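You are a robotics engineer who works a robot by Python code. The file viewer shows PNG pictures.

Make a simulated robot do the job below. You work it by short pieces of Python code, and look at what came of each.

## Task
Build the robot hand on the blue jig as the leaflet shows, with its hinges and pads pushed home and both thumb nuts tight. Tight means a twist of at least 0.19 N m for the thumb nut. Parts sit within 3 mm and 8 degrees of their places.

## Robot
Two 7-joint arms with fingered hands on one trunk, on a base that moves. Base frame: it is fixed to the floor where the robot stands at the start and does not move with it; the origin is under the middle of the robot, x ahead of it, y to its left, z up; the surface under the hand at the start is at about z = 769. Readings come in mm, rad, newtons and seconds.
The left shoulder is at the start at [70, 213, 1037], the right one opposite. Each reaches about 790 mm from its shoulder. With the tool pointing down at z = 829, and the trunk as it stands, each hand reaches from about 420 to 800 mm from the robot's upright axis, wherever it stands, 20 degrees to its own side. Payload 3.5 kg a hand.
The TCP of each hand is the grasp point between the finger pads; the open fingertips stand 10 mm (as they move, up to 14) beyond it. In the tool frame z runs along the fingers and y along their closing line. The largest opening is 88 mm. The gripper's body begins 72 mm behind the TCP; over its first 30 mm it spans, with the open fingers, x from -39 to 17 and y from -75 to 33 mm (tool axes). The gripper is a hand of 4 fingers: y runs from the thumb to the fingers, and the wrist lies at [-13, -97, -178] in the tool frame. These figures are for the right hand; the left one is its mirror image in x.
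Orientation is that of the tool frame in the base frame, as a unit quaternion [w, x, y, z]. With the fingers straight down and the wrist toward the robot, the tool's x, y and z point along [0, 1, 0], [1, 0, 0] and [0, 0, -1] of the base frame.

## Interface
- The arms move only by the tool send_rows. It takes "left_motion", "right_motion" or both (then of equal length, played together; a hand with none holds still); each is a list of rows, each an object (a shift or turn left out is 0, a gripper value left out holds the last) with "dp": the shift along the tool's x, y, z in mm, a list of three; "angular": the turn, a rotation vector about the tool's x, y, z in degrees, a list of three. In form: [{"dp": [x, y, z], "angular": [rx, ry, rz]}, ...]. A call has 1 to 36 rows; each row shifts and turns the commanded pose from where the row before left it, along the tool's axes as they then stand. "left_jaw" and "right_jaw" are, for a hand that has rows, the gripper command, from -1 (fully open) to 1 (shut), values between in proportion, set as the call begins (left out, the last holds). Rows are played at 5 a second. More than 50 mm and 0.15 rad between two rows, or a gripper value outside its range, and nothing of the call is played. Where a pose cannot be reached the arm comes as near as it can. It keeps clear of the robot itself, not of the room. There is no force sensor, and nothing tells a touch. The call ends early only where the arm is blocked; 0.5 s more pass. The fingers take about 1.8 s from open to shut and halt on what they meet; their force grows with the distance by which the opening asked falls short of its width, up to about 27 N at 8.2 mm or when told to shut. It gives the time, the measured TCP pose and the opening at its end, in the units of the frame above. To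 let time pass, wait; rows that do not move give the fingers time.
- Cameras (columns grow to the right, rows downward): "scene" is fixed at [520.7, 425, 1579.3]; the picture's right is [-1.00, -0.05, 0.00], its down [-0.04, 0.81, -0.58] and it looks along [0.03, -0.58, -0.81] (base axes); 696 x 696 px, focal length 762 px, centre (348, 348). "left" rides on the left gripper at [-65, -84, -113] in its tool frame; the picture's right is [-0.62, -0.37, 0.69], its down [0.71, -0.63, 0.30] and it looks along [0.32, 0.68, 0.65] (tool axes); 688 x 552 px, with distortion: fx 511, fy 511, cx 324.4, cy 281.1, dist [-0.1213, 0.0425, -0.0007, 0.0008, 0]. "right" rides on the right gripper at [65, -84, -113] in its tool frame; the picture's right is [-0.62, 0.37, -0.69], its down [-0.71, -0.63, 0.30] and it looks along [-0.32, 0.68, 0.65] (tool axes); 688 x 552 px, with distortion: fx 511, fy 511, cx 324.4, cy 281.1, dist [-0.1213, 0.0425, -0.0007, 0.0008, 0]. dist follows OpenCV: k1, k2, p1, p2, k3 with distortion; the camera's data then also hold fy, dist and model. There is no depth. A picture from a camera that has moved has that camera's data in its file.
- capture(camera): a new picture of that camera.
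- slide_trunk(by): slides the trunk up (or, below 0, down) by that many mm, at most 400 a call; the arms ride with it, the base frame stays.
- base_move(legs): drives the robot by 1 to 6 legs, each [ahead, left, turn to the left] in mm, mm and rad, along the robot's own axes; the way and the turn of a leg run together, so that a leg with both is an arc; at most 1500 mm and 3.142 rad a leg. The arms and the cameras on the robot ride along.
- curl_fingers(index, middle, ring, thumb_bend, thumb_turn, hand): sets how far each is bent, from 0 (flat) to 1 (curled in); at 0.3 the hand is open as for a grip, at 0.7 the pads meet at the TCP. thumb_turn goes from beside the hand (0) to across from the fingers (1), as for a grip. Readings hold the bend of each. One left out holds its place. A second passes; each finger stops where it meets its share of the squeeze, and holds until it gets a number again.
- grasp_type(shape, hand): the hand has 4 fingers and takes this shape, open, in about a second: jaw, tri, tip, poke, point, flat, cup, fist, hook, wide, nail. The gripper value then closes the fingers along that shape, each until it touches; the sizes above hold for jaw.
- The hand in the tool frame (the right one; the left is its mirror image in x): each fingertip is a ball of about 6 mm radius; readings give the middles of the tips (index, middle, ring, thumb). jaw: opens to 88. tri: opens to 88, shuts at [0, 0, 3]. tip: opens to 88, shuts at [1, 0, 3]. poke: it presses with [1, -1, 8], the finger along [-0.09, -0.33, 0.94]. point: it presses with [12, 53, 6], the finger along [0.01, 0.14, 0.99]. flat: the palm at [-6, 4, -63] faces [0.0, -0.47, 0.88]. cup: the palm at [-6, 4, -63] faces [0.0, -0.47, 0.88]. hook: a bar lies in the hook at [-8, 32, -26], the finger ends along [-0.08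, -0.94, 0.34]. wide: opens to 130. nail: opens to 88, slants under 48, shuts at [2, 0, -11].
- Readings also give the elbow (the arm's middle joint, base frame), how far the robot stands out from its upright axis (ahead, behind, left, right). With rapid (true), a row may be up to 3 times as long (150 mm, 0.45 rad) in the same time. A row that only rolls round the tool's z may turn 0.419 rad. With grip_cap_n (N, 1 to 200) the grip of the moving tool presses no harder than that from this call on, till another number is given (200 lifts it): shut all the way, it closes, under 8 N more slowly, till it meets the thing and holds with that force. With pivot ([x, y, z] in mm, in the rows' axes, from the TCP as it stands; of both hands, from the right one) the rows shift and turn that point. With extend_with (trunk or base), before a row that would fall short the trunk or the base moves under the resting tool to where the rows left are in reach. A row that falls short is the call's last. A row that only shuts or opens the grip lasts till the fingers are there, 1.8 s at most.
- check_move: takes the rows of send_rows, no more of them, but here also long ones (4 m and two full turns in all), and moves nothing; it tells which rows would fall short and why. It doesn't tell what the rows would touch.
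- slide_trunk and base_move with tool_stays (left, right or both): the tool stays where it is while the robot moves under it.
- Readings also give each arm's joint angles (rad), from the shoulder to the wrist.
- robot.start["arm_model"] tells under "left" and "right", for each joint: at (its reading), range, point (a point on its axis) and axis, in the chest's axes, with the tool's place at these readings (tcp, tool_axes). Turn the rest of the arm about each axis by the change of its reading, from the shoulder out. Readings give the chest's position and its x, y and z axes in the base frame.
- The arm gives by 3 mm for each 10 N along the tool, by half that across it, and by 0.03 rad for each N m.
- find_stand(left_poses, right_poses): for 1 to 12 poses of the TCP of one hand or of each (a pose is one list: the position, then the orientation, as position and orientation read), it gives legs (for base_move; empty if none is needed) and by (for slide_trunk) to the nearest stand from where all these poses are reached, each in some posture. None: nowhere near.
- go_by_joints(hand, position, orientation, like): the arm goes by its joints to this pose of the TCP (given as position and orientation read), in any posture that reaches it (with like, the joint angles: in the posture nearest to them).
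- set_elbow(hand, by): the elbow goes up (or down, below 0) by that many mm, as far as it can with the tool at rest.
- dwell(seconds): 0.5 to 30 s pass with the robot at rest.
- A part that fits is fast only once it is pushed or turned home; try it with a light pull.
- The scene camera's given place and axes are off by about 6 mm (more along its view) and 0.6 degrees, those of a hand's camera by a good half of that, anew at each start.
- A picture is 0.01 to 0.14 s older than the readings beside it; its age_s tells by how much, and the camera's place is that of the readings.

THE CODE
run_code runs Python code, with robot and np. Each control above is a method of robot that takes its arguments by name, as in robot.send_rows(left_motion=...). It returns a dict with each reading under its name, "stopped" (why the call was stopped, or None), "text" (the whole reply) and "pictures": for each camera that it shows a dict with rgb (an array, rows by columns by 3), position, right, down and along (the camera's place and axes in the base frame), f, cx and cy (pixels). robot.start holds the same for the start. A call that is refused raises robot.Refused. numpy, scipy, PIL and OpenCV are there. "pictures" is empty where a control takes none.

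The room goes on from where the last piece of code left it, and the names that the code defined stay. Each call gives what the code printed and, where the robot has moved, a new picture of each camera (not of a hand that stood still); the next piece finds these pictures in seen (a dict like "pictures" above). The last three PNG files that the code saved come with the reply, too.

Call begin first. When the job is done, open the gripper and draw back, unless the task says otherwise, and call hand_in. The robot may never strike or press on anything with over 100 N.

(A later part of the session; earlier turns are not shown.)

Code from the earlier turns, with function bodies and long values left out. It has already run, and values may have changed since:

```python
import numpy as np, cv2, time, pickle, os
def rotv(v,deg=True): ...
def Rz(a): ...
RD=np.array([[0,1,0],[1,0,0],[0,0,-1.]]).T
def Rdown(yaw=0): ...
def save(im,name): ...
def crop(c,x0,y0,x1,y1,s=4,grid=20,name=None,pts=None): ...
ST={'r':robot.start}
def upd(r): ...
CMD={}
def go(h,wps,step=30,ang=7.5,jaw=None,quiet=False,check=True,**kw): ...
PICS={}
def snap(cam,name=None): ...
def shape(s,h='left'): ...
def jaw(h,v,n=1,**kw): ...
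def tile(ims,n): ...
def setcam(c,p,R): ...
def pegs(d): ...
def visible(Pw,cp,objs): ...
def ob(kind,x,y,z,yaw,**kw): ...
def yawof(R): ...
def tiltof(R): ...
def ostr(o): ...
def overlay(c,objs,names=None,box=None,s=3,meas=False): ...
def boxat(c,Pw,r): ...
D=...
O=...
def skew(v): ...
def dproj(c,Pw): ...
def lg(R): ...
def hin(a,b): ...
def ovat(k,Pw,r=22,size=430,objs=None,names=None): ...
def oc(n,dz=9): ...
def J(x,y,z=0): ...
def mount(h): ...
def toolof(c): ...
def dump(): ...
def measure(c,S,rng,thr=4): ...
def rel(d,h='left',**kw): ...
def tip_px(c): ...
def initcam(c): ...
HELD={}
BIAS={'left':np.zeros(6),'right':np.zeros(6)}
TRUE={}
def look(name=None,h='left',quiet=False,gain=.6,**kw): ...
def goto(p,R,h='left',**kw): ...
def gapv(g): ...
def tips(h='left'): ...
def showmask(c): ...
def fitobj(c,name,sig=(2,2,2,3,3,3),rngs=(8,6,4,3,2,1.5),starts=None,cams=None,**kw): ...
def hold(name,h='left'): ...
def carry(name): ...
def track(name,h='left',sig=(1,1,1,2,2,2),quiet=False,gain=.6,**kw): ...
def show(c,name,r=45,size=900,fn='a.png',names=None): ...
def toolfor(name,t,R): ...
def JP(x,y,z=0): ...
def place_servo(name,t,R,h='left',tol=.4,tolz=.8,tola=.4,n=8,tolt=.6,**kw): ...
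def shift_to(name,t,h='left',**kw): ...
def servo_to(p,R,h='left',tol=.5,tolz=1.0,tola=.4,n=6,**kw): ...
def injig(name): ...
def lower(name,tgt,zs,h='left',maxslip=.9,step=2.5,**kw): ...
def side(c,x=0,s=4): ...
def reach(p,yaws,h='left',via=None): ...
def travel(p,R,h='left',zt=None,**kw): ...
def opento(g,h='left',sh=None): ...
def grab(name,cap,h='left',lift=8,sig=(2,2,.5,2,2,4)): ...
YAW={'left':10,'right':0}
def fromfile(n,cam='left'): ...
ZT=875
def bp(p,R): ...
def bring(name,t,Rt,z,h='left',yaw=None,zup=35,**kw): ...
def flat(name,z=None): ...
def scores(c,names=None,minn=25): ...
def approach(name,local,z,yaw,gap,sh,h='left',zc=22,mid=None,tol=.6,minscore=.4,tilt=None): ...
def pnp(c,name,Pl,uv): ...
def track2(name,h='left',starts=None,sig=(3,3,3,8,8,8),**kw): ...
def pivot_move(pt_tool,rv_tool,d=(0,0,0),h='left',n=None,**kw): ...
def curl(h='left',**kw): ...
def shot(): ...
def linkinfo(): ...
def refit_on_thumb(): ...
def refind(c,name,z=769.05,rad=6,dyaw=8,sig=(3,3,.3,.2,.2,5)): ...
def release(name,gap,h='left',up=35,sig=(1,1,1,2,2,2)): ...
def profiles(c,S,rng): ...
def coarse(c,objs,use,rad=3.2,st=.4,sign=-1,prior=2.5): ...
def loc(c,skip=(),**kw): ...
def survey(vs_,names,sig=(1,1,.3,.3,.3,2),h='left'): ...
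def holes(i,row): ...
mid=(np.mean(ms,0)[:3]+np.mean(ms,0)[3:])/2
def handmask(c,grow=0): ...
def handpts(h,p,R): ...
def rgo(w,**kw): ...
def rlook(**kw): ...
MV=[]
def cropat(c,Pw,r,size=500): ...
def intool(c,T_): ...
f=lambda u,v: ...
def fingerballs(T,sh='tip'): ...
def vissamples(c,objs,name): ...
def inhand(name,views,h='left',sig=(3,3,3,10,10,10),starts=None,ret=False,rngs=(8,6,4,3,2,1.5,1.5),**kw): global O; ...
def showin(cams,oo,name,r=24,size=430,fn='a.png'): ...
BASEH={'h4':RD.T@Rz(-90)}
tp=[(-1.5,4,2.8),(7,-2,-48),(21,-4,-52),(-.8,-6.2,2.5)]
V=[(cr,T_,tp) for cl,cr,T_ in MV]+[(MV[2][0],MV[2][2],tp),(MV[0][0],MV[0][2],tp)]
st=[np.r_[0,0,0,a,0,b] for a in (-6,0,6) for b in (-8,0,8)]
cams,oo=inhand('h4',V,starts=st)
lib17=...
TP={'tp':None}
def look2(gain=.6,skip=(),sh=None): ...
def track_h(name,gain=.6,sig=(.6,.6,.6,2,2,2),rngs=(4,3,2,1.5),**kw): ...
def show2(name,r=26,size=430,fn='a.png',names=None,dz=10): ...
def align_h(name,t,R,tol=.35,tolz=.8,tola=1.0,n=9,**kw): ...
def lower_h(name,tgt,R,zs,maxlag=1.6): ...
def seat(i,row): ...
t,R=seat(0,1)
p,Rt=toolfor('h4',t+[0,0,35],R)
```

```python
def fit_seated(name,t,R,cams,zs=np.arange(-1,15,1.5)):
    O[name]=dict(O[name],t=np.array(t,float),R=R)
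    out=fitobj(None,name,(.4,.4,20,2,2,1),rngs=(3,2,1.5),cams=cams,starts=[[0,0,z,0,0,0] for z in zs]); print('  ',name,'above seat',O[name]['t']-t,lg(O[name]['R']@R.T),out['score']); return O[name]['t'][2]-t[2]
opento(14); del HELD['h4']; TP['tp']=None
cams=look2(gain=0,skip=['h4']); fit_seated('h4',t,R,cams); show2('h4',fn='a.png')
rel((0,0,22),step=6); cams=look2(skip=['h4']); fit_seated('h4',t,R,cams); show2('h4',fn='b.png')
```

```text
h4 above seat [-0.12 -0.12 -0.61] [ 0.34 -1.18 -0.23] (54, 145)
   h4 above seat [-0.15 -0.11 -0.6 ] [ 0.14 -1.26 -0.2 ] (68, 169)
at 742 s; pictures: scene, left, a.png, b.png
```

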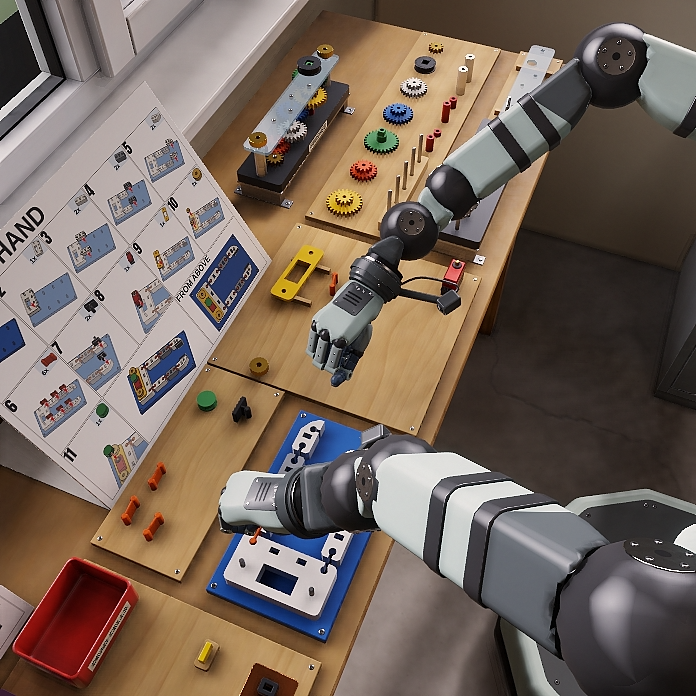

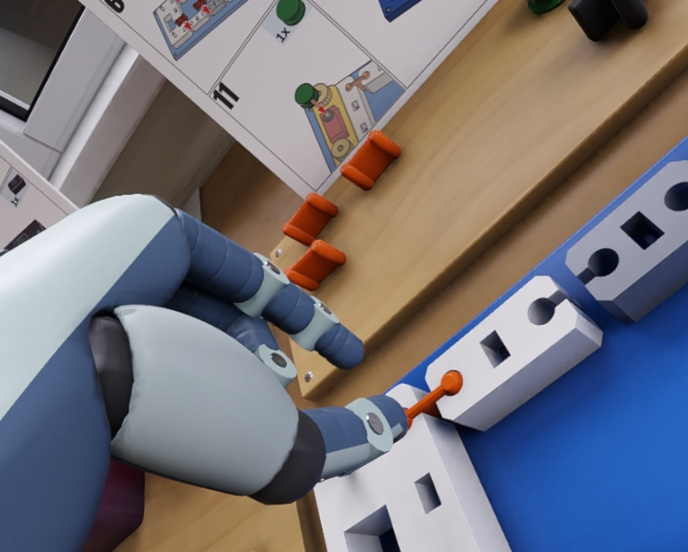

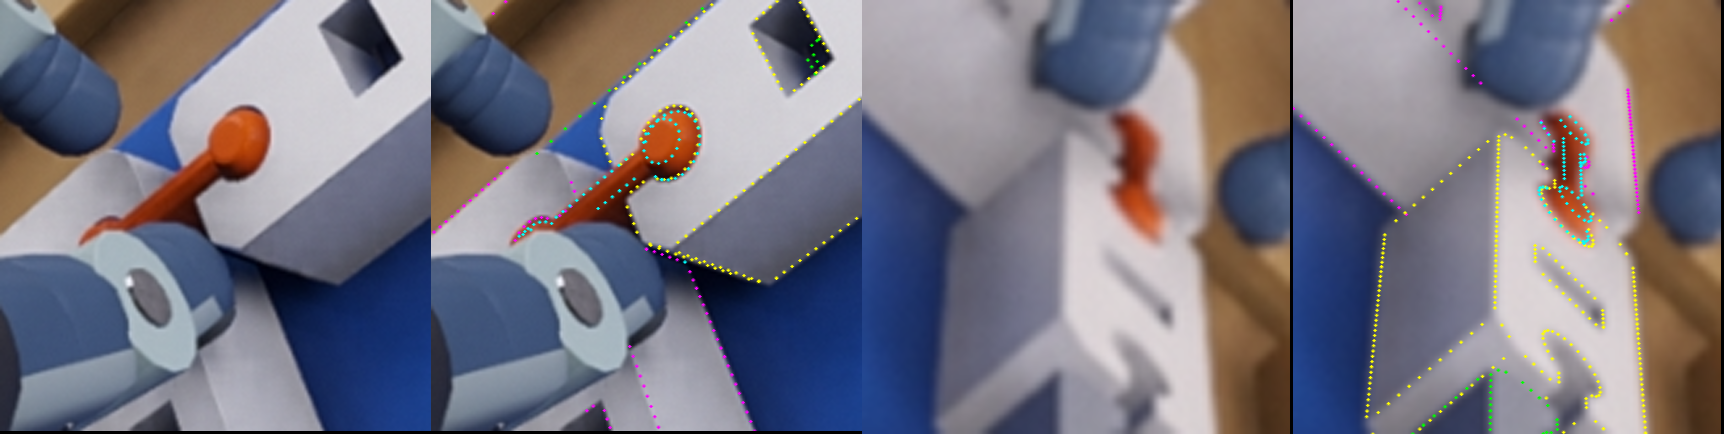

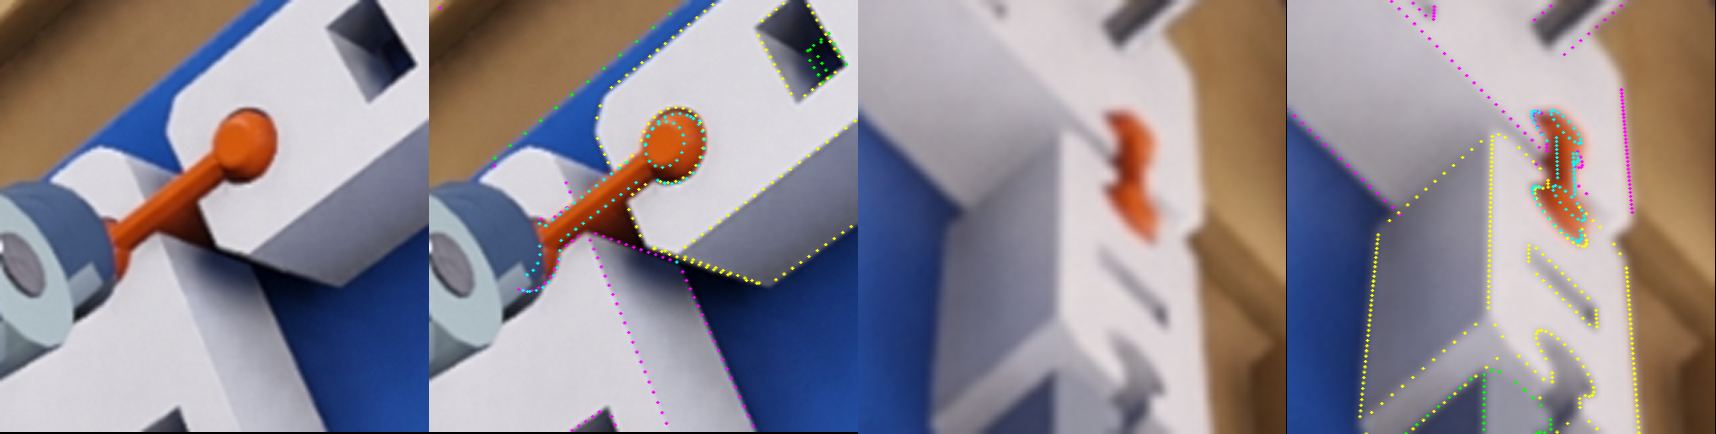

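```python
lib18=r'''
def press(pt,yaw=0.6,lag=6.,maxd=14,tip=None,zt=850,verbose=True,step=2.):
    """press the poke finger down on world point pt"""
    if ST['r']['left_shape']!='poke':
        if CMD['left'][0][2]<pt[2]+40: rel((0,0,pt[2]+40-CMD['left'][0][2]),step=10)
        shape('poke'); jaw('left',-1)
    R=Rdown(yaw); T=np.mean([tips()[0]],0) if tip is None else np.array(tip,float); p=np.array(pt,float)+[0,0,6]-R@T
    if np.linalg.norm((CMD['left'][0]-p)[:2])>5 or abs(YAW['left']-yaw)>3: travel(p+[0,0,14],R,zt=zt,yaw=yaw); look(quiet=True,gain=1)
    servo_to(p+[0,0,4],R,tol=.5,tola=.8,step=6); b=BIAS['left'][:3].copy(); d=0
    while d<=maxd:
        go('left',(p-[0,0,d]-b,CMD['left'][1]),quiet=True,check=False,step=2); c=look(quiet=True,gain=0); e=TRUE['left'][0]-CMD['left'][0]-b
        tw=TRUE['left'][0]+TRUE['left'][1]@tips()[0]
        if verbose: print('   depth',d,'arm gives',e,'tip-pt',tw-pt)
        if e[2]>=lag or np.hypot(*(tw-pt)[:2])>3.5: break
        d+=step
    upd(robot.dwell(seconds=1)); PICS['press']=look2(gain=0)
    go('left',(p+[0,0,20]-b,CMD['left'][1]),quiet=True,check=False,step=5); return e[2]
'''
exec(lib18); open('/workdir/lib18.py','w').write(lib18)
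before=cams[1]
rel((0,0,20),step=10); shape('poke'); r=jaw('left',-1); print(r['left_fingertips'],r['left_bend'])
T0=[tips()[0]]
for i in range(2): rel((0,0,1)); T0.append(tips()[0])
print(T0); c=look(); 
o=c['rgb'].copy(); save(crop(c,220,250,480,500,3,pts=tip_px(c)[0]),'a.png')
```

```text
[[-2.5, 1.0, 3.4], [7.5, -2.9, -39.9], [21.5, -5.6, -46.6], [-5.1, -2.1, -33.7]] [0.71, 0.93, 0.95, 1.0, 1.0]
[array([-2.5,  1. ,  3.4]), array([-2.3,  0.5,  2.8]), array([-2.3,  0.5,  2.8])]
  true [565.33 313.44 845.84] true-cmd [ 1.61  2.12 -0.65 -0.25 -0.06 -0.03] n (1568, 0.23) sd 0.1
at 745 s; pictures: scene, left, a.png
```

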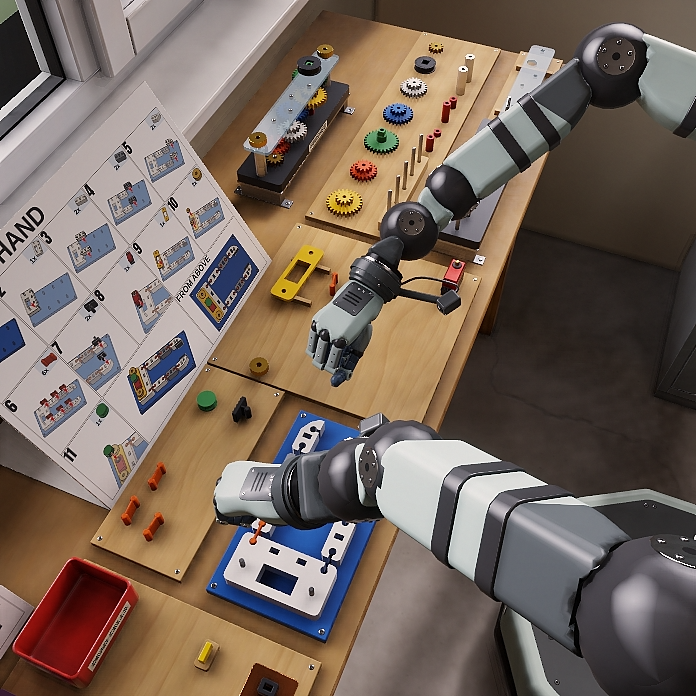

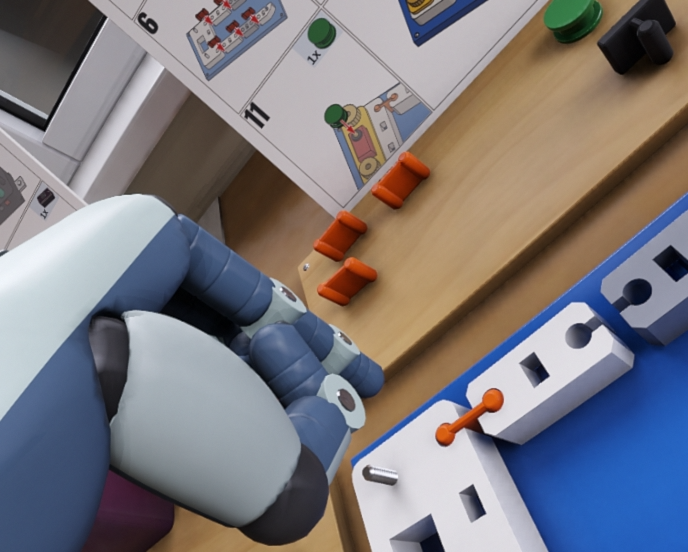

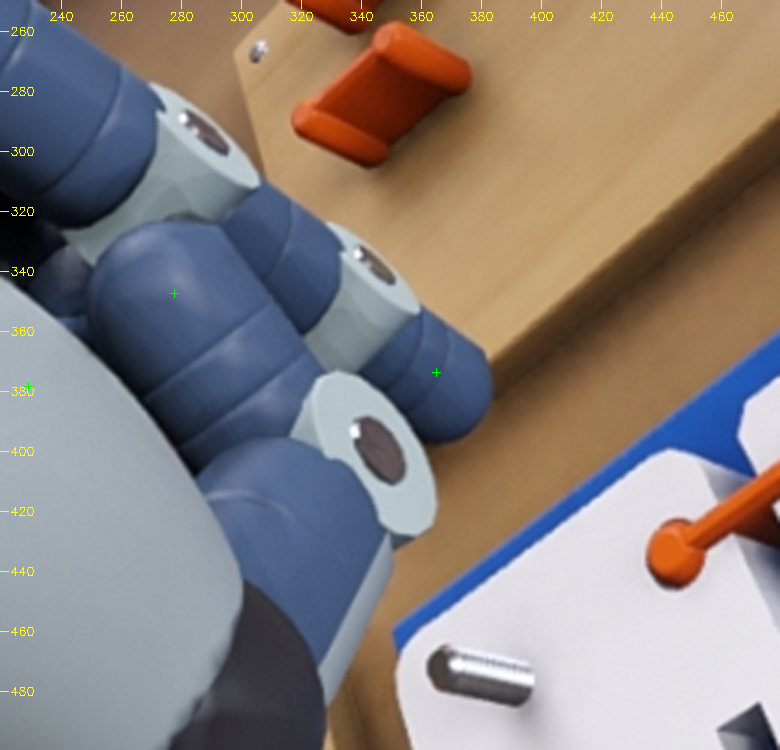

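```python
POKE=np.array([-2.3,.8,3.])
g=press(t+[0,0,19.7],tip=POKE)
cl,cr=PICS['press']; save(np.hstack([cropat(cl,t+[0,0,20],26,430),cropat(cr,t+[0,0,20],26,430)]),'a.png')
rel((-6,14,12)); cams=look2(skip=['h4']); fit_seated('h4',t,R,cams,zs=[-2,-1,0,1]); show2('h4',fn='b.png')
save(np.hstack([cropat(before,t+[0,0,20],20,600),cropat(cams[1],t+[0,0,20],20,600)]),'c.png')
```

```text
at [565.12 315.13 804.93] err [0.49 0.51 0.15] [0.31 0.09 0.19] tries 6 n (1178, 0.27)
   depth 0 arm gives [ 1.02  0.01 -0.79] tip-pt [0.73 0.02 5.39]
   depth 2.0 arm gives [ 1.04 -0.24  0.16] tip-pt [-2.06  0.23  4.95]
   depth 4.0 arm gives [ 0.83 -0.45  2.03] tip-pt [-0.47 -0.35  4.62]
   depth 6.0 arm gives [ 1.16 -0.67  3.55] tip-pt [-0.13 -0.58  4.14]
   depth 8.0 arm gives [ 1.58 -1.15  5.39] tip-pt [ 0.3  -1.05  3.97]
   depth 10.0 arm gives [ 1.43 -1.27  6.86] tip-pt [ 0.16 -1.17  3.45]
Traceback (most recent call last):
  File "code82", line 4, in <module>
    cl,cr=PICS['press']; save(np.hstack([cropat(cl,t+[0,0,20],26,430),cropat(cr,t+[0,0,20],26,430)]),'a.png')
                              ~~~~~~~~~^^^^^^^^^^^^^^^^^^^^^^^^^^^^^^^^^^^^^^^^^^^^^^^^^^^^^^^^^^^^^
ValueError: all the input array dimensions except for the concatenation axis must match exactly, but along dimension 0, the array at index 0 has size 428 and the array at index 1 has size 431
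at 757 s; pictures: scene, left
```

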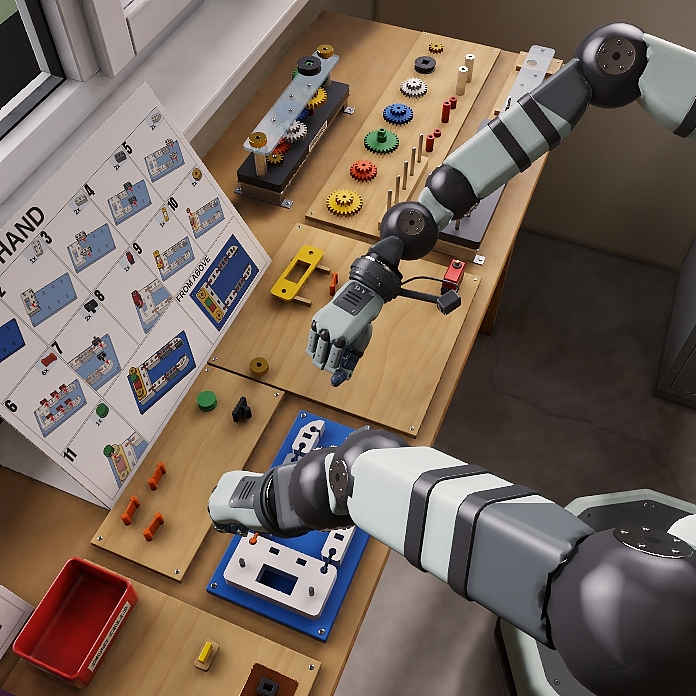

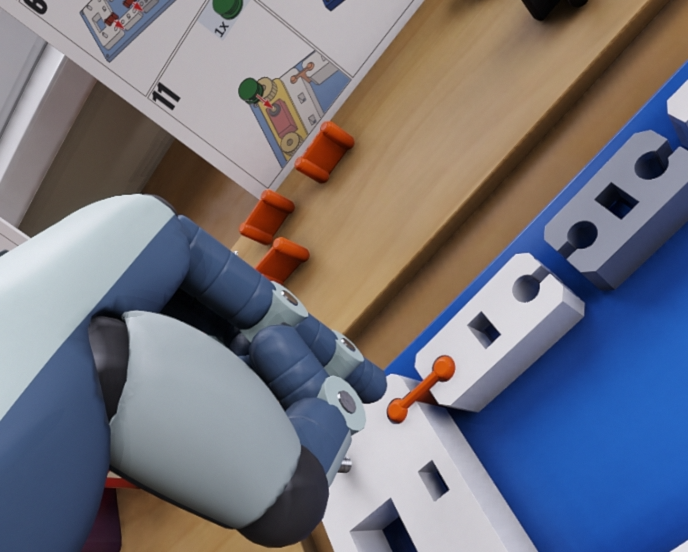

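```python
import os
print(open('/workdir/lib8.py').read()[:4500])
for k,v in O.items(): print(k,v['kind'],ostr(v))
print(D)
print(sorted(os.listdir('/workdir/pics'))[-10:])
```

```text
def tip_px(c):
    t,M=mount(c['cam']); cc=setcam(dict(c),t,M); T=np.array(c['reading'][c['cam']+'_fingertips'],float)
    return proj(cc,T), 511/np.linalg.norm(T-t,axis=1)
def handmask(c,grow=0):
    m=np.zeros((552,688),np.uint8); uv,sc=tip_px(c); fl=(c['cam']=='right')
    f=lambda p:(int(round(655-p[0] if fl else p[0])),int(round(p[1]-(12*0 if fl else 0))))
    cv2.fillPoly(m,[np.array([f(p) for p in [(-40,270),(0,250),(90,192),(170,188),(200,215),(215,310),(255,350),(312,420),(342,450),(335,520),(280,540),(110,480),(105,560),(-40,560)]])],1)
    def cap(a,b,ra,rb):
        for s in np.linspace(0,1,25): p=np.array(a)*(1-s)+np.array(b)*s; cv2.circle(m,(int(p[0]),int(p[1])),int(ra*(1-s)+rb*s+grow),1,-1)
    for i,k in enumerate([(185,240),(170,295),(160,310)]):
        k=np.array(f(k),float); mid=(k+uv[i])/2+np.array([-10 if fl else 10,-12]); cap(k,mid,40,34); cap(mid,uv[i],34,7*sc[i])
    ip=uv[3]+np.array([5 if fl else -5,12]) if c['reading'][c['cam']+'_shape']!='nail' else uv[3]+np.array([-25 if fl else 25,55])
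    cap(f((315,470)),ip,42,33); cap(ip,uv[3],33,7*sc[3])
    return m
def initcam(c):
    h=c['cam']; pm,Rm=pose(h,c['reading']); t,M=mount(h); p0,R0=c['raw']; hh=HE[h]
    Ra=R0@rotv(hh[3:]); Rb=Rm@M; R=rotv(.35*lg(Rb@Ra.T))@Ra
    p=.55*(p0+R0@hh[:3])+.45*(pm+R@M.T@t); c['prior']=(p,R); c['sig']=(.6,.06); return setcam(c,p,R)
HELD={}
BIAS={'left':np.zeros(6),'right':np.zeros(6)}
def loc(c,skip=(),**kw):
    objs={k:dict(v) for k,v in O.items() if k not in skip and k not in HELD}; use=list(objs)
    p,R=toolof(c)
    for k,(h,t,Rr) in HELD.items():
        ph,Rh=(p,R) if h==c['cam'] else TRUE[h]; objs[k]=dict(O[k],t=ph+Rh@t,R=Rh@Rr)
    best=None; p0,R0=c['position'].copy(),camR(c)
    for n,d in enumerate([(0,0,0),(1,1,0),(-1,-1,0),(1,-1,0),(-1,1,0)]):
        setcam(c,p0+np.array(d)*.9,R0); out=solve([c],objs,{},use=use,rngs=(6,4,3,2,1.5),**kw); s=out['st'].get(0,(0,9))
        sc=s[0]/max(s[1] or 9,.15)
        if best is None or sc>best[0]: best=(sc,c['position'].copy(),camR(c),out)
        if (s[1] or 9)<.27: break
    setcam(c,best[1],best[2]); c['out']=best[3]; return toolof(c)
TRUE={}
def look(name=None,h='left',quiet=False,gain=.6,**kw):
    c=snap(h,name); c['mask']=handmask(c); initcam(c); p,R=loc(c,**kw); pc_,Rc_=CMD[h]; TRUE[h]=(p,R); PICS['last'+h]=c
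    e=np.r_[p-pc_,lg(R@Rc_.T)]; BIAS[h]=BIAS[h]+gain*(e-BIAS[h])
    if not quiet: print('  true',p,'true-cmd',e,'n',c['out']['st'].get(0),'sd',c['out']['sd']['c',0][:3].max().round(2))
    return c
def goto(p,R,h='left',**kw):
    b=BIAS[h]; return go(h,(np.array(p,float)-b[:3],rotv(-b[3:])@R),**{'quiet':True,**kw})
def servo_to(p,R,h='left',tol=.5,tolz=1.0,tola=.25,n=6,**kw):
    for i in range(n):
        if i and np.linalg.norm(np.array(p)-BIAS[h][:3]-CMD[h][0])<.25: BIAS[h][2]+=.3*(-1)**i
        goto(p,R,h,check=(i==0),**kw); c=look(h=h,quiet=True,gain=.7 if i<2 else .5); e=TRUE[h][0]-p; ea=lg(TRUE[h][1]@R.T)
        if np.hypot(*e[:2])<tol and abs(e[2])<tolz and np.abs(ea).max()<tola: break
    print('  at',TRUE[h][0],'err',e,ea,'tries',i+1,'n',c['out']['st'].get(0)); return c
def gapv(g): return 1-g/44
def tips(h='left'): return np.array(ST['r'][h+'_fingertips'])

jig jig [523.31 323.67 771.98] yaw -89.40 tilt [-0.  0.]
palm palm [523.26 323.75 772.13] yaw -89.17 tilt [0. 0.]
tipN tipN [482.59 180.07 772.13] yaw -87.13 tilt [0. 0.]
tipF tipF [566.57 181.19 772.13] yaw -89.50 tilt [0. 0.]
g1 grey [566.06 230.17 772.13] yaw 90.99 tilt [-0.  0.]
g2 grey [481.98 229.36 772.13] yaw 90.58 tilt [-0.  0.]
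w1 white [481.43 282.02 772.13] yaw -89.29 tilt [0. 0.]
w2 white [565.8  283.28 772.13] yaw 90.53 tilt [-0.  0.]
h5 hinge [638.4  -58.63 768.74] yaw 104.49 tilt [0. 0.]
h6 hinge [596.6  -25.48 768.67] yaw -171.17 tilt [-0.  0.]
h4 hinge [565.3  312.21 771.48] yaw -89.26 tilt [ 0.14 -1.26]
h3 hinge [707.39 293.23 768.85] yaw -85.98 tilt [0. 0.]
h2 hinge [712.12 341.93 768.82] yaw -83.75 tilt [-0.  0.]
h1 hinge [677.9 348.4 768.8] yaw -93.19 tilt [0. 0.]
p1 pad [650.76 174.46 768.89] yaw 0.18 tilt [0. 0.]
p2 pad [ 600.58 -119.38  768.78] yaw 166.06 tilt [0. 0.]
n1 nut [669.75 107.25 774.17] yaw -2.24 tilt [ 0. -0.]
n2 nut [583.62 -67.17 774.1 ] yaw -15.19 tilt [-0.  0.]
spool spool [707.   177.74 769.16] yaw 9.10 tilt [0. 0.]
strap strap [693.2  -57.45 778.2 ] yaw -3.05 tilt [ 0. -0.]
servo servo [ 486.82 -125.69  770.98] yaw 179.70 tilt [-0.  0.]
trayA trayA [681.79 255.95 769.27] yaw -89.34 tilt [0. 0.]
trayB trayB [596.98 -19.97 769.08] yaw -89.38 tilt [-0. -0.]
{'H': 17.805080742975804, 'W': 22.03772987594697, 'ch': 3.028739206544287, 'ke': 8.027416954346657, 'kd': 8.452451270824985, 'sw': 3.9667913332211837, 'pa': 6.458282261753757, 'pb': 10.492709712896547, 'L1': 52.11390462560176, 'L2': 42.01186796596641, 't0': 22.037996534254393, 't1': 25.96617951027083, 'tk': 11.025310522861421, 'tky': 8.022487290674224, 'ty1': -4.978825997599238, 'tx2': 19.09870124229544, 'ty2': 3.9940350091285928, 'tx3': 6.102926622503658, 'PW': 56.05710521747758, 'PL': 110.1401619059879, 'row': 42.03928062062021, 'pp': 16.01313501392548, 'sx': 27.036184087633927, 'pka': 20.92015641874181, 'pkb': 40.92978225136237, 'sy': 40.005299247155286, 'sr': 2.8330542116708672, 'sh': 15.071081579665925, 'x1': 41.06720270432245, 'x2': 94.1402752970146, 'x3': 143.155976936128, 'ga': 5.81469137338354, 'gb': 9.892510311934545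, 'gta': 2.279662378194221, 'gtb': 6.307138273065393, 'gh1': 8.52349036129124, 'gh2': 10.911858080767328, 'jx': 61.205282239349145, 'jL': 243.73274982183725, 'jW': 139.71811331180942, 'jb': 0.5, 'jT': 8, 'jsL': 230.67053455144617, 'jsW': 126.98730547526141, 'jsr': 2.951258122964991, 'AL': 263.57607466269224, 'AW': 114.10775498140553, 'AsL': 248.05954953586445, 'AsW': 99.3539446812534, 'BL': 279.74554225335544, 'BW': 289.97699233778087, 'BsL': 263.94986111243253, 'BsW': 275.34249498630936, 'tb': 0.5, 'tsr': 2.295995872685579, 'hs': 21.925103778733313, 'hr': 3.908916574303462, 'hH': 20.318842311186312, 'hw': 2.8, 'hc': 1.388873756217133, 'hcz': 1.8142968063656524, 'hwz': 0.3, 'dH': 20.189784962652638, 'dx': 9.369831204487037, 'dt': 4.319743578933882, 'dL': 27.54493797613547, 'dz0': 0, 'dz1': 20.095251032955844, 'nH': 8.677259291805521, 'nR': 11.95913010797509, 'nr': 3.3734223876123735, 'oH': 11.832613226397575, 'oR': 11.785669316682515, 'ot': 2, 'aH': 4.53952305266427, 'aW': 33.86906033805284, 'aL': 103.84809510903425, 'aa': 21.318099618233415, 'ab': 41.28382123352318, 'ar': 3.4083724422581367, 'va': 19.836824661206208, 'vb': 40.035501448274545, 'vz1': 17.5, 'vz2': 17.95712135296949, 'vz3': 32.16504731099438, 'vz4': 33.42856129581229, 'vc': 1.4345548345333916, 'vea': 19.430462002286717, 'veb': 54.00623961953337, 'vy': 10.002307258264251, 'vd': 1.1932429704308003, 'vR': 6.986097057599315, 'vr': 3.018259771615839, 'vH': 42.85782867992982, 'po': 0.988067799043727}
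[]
at 757 s; pictures: none, as the robot has not moved
```

```python
cams=look2(skip=['h4'])
t,R=seat(0,1)
fit_seated('h4',t,R,cams,zs=np.arange(-1.5,3,.75))
show2('h4',r=30)
c=snap('scene'); save(c['rgb'],'b.png')
save(tile([cams[0]['rgb'],cams[1]['rgb']],2),'c.png')
print(CMD,YAW,BASEH.keys(), mid, tp)
```

```text
h4 above seat [-0.09  0.05 -0.73] [ 0.25 -1.25 -0.56] (73, 192)
{'left': (array([563.53, 313.2 , 821.81]), array([[-0.01,  1.  , -0.  ],
       [ 1.  ,  0.01,  0.  ],
       [ 0.  , -0.  , -1.  ]])), 'right': (array([565.57, 118.63, 824.44]), array([[-0.97,  0.22,  0.13],
       [ 0.26,  0.84,  0.48],
       [ 0.  ,  0.5 , -0.87]]))} {'left': 0.6, 'right': 0} dict_keys(['h4']) [-0.54 -0.32  3.34] [(-1.5, 4, 2.8), (7, -2, -48), (21, -4, -52), (-0.8, -6.2, 2.5)]
at 757 s; pictures: a.png, b.png, c.png
```

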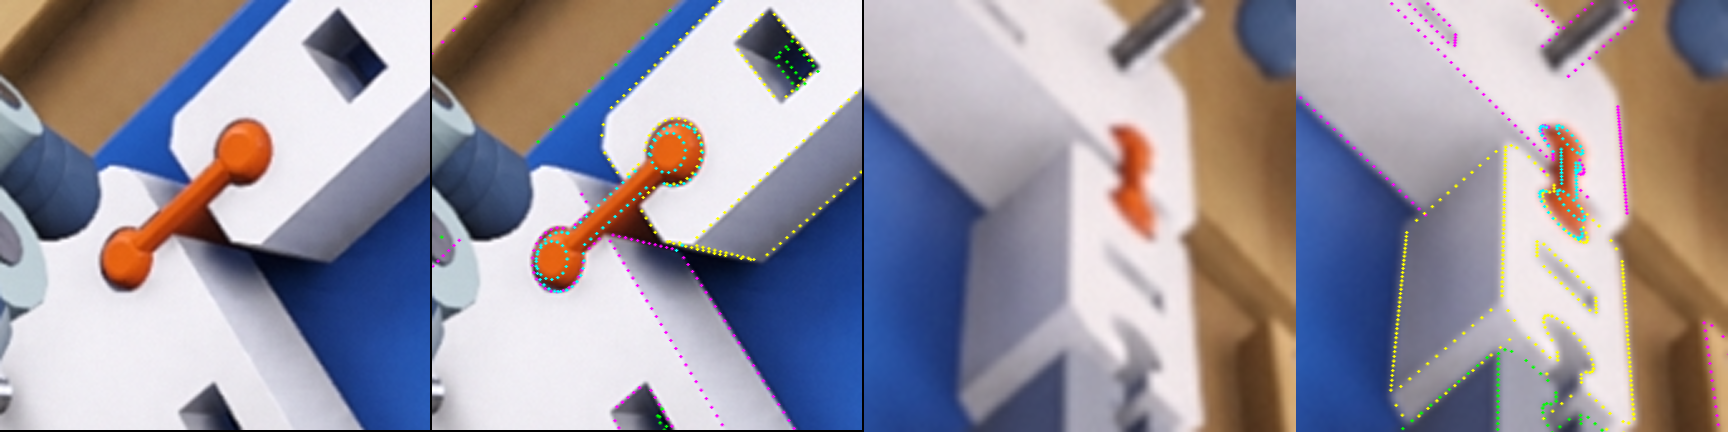

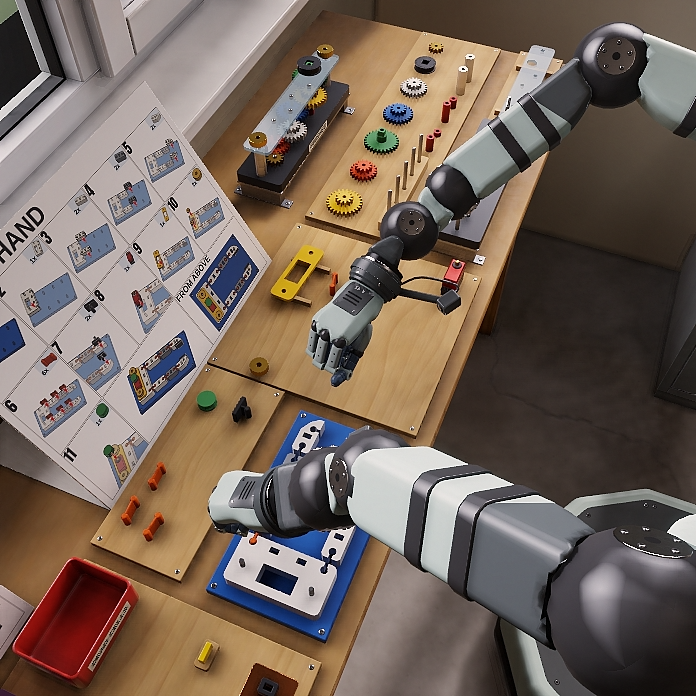

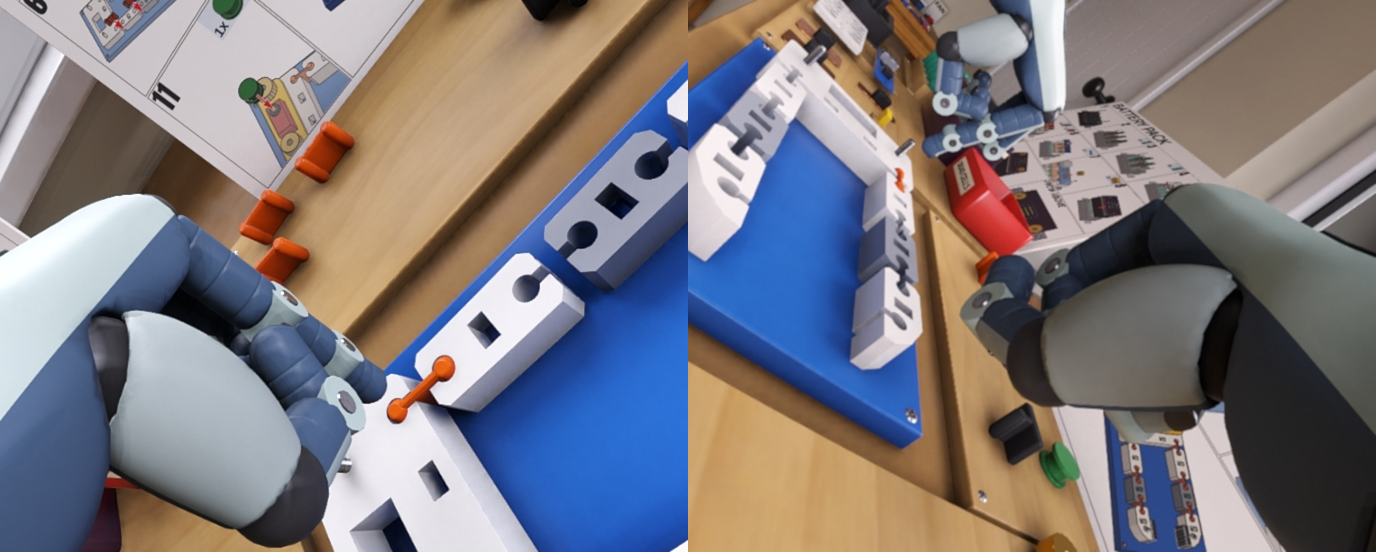

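```python
flat('h4')
TP['tp']=None
rel((0,0,ZT-CMD['left'][0][2]),step=15)
c=approach('h3',(0,0),786.8,yawof(O['h3']['R'])+90,15,'tip',mid=mid,tol=.45,zc=16)
show(c,'h3',r=35,size=600)
```

```text
tips [[-0.9, 13.0, 3.2], [6.8, -3.2, -39.3], [21.2, -4.9, -45.7], [1.1, -15.9, 2.0]] gap 16.3
  scores {'h3': 0.54, 'h2': 0.77, 'h1': 0.75, 'trayA': 0.9}
  at [707.99 293.79 803.34] err [0.32 0.   0.54] [-0.08  0.   -0.14] tries 2 n (167, 0.23)
  at [707.79 293.53 786.82] err [ 0.12 -0.25  0.02] [ 0.01  0.08 -0.11] tries 2 n (196, 0.24)
at 767 s; pictures: scene, left, a.png
```

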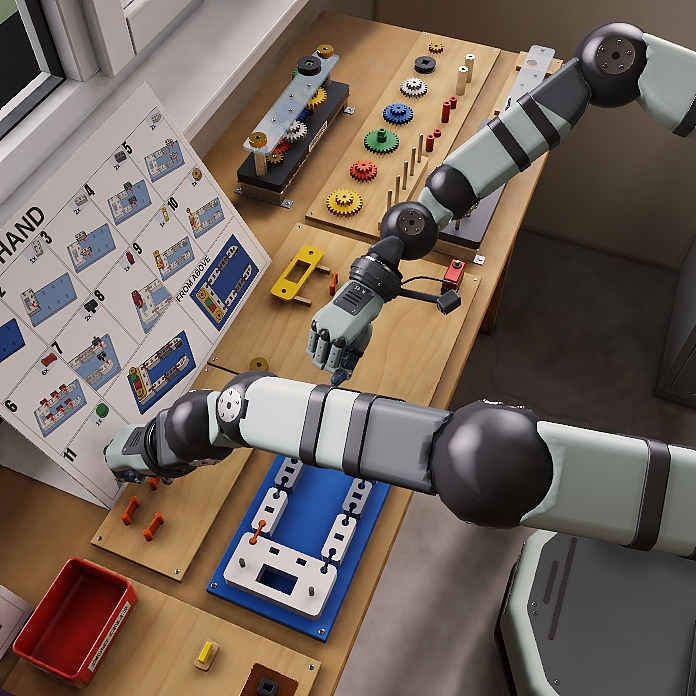

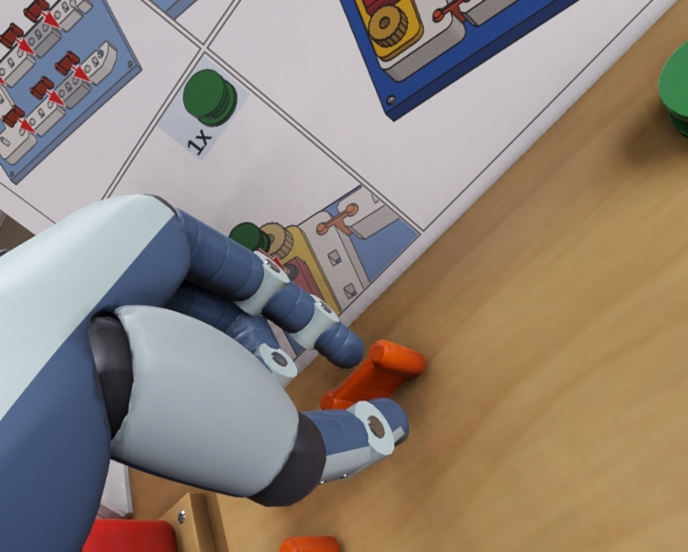

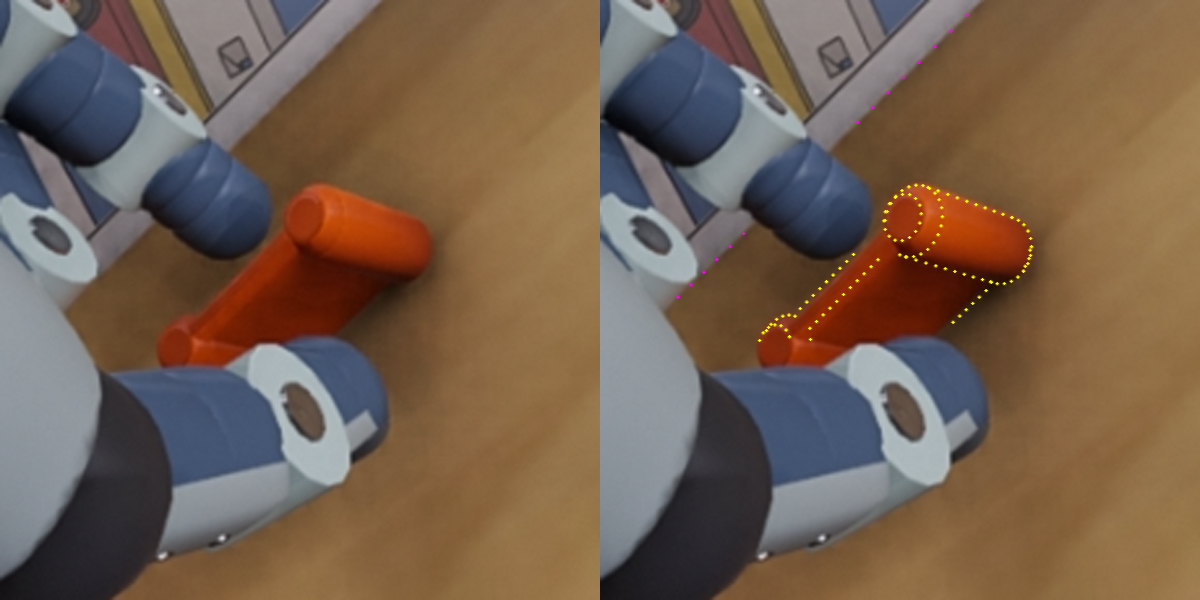

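```python
def pick_show(name,base):
    global MV
    jaw('left',1,grip_cap_n=8); print('gap',ST['r']['left_finger_gap'],tips().tolist())
    hold(name); rel((0,0,6),step=3); c=look(quiet=True,gain=0)
    BASEH[name]=RD.T@Rz(base)
    MV=[]
    for y in (0,-45,-85):
        travel([520,225,825],Rdown(y),yaw=y,zt=ZT if not MV else 826); cl=look(quiet=True); carry(name); cr=rlook(); MV.append((cl,cr,TRUE['left']))
    print('gap',ST['r']['left_finger_gap'])
def fit_show(name,t0=(-.35,-2.3,16.8)):
    views=[(MV[0][0],MV[0][2],tp)]+[(m[1],m[2],tp) for m in MV]
    HELD[name]=('left',np.array(t0,float),rotv([4,0,3])@BASEH[name])
    cams,oo=inhand(name,views,starts=[np.r_[0,-a*.28,0,a,0,b] for a in (-6,0,5) for b in (-6,0,5)])
    showin(cams,oo,name)
print(lg(HELD['h4'][2]@BASEH['h4'].T) if 'h4' in HELD else '', BASEH['h4'])
pick_show('h3',-90); fit_show('h3')
```

```text
[[-1.  0.  0.]
 [ 0.  1.  0.]
 [ 0.  0. -1.]]
gap 2.0 [[-0.7, 3.9, 2.6], [6.6, -3.8, -43.7], [20.5, -5.2, -49.5], [0.6, -6.7, 2.0]]
gap 0.2
  in hand [-0.76 -3.14 16.99] rot [7.44 0.5  7.98] (178, 413) sd [0.08 0.1  0.06 0.48 0.28 0.46]
at 777 s; pictures: scene, left, a.png
```

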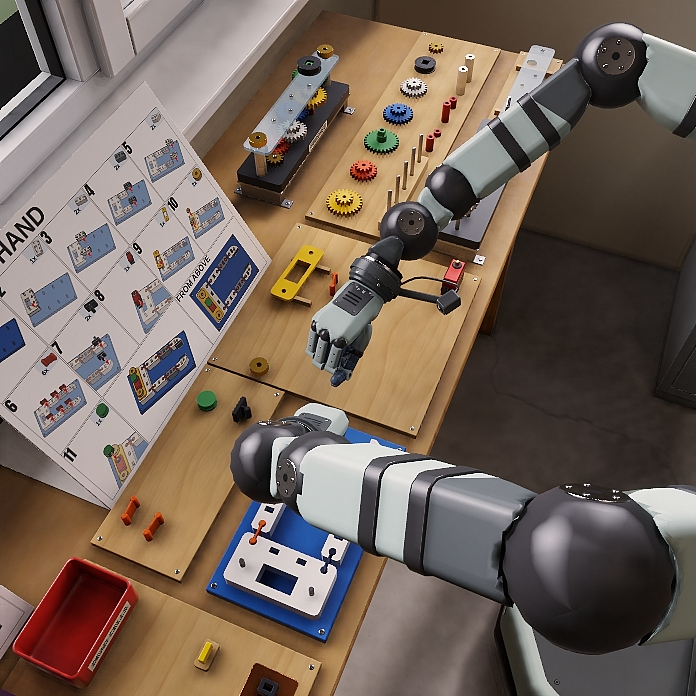

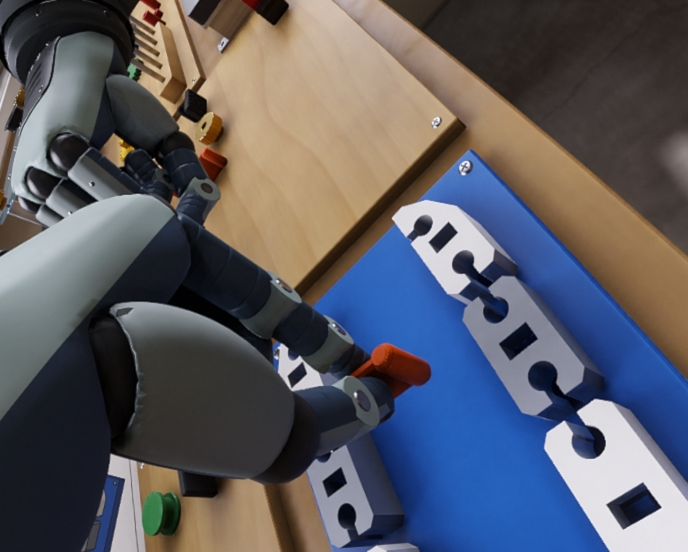

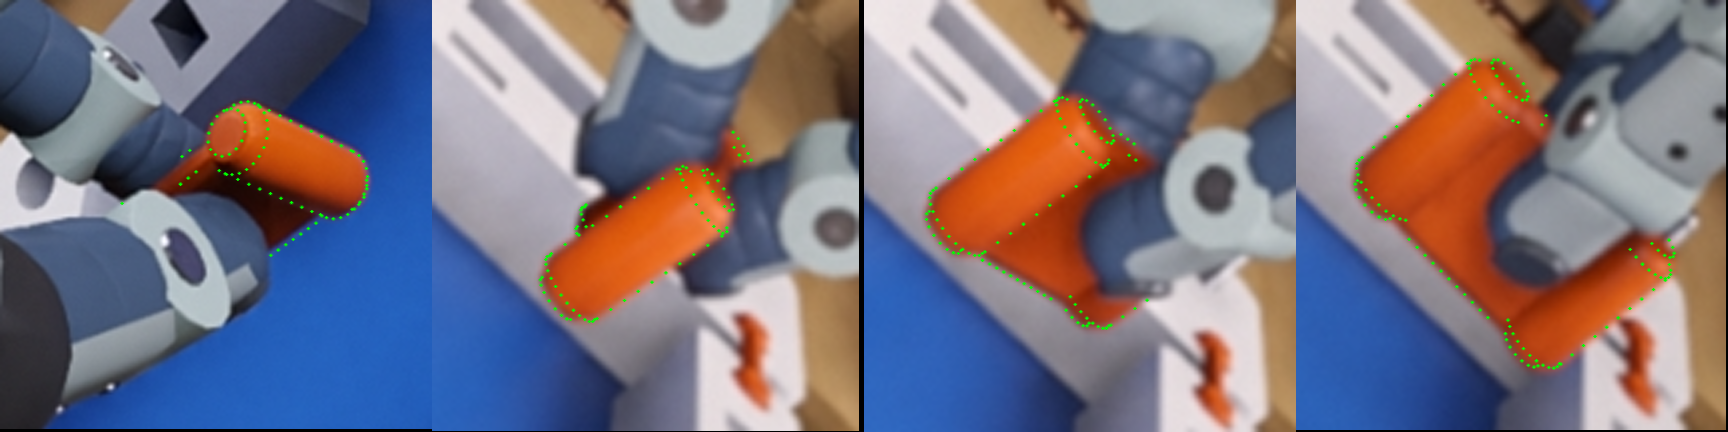

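```python
def to_seat(name,t,R):
    TP['tp']=tp
    p,Rt=toolfor(name,t+[0,0,35],R); y=yawof(Rt@RD.T); print('tool yaw',y)
    travel(p,Rt,zt=835,yaw=y); out=track_h(name,gain=1); print(out['score'],HELD[name][1],lg(HELD[name][2]@BASEH[name].T))
    align_h(name,t+[0,0,20.5],R); show2(name)
t,R=seat(1,1); print(t,yawof(R),np.linalg.norm(np.subtract(*holes(1,1))))
to_seat('h3',t,R)
```

```text
[565.9  254.2  772.08] -90.33402282700247 22.107526321984878
tool yaw 7.720919638642512
(70, 196) [-0.95 -3.04 16.99] [7.37 0.39 8.14]
   h3 err [ 0.02  0.34 -0.34] [ 0.24 -0.35  0.56] tries 7 in hand [-1.54 -2.94 16.99] (64, 201)
at 785 s; pictures: scene, left, a.png
```

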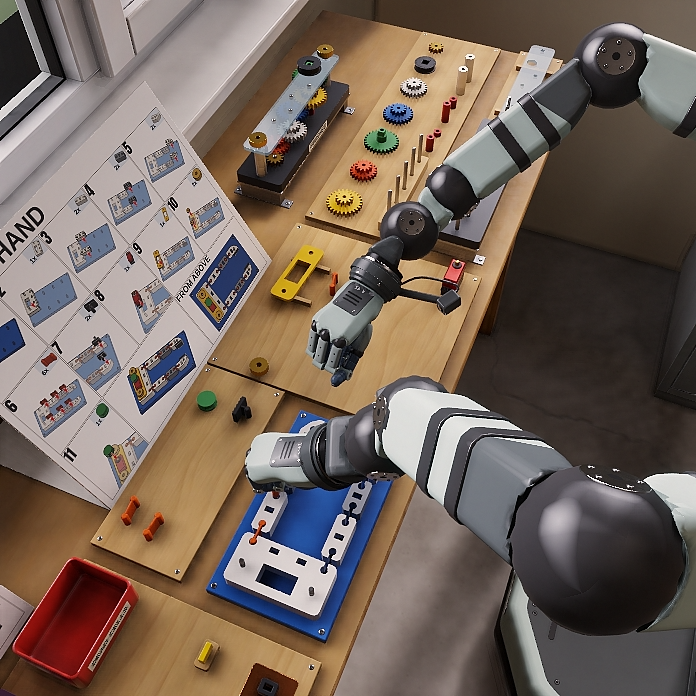

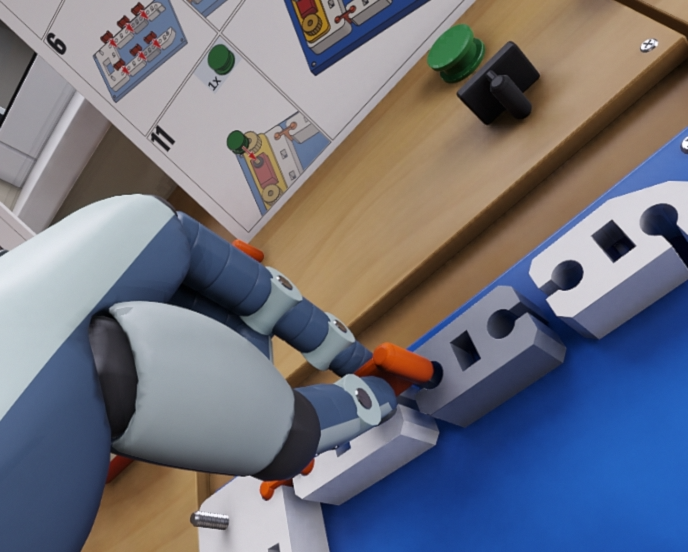

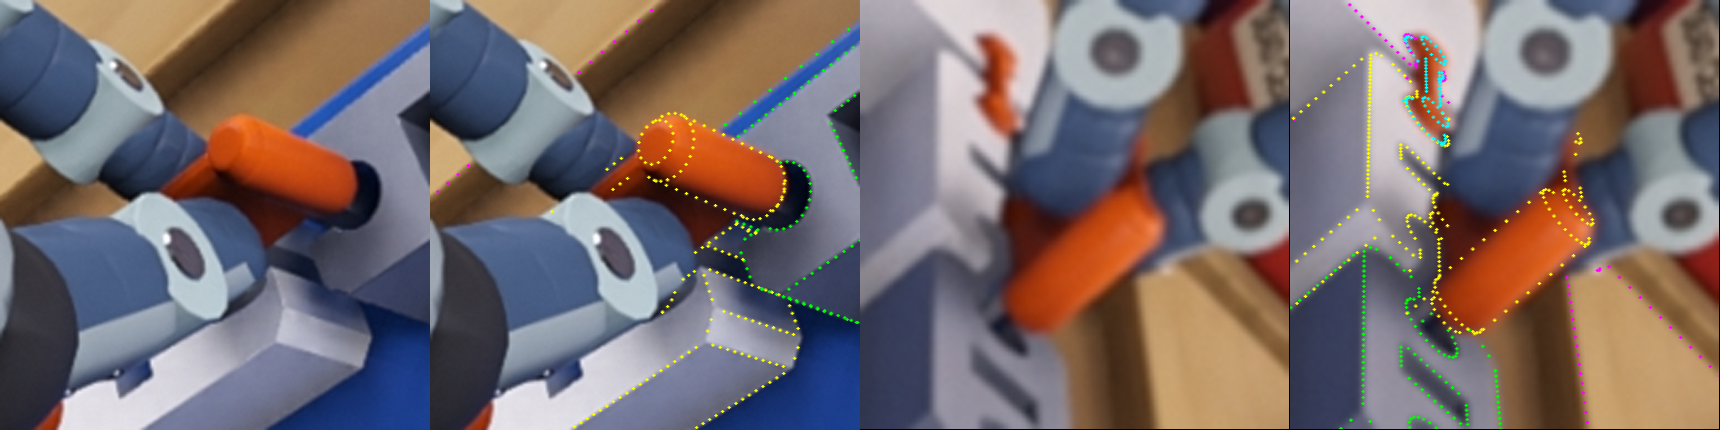

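```python
fit_show('h3'); H0=HELD['h3']
def align_f(name,t,R,tol=.35,tolz=.8,tola=1.0,n=9):
    t=np.array(t,float); rot=np.abs(lg(TRUE['left'][1]@HELD[name][2]@R.T)).max()>tola
    for i in range(n):
        if rot: p,Rt=toolfor(name,t,R); goto(p,Rt,check=(i==0),step=8)
        else: shift_to(name,t,step=8)
        look(quiet=True,gain=.7 if i<2 else .45); carry(name); e=O[name]['t']-t; ea=lg(O[name]['R']@R.T); rot=np.abs(ea).max()>tola
        if np.hypot(*e[:2])<tol and abs(e[2])<tolz and not rot: break
    look2(gain=0); carry(name)
    print('  ',name,'err',e,ea,'tries',i+1)
align_f('h3',t+[0,0,20.3],R); show2('h3',r=22)
```

```text
in hand [-0.76 -3.14 16.99] rot [7.44 0.5  7.98] (178, 413) sd [0.08 0.1  0.06 0.48 0.28 0.46]
   h3 err [-0.78 -0.64  0.66] [-0.09 -0.21 -0.12] tries 9
at 789 s; pictures: scene, a.png
```

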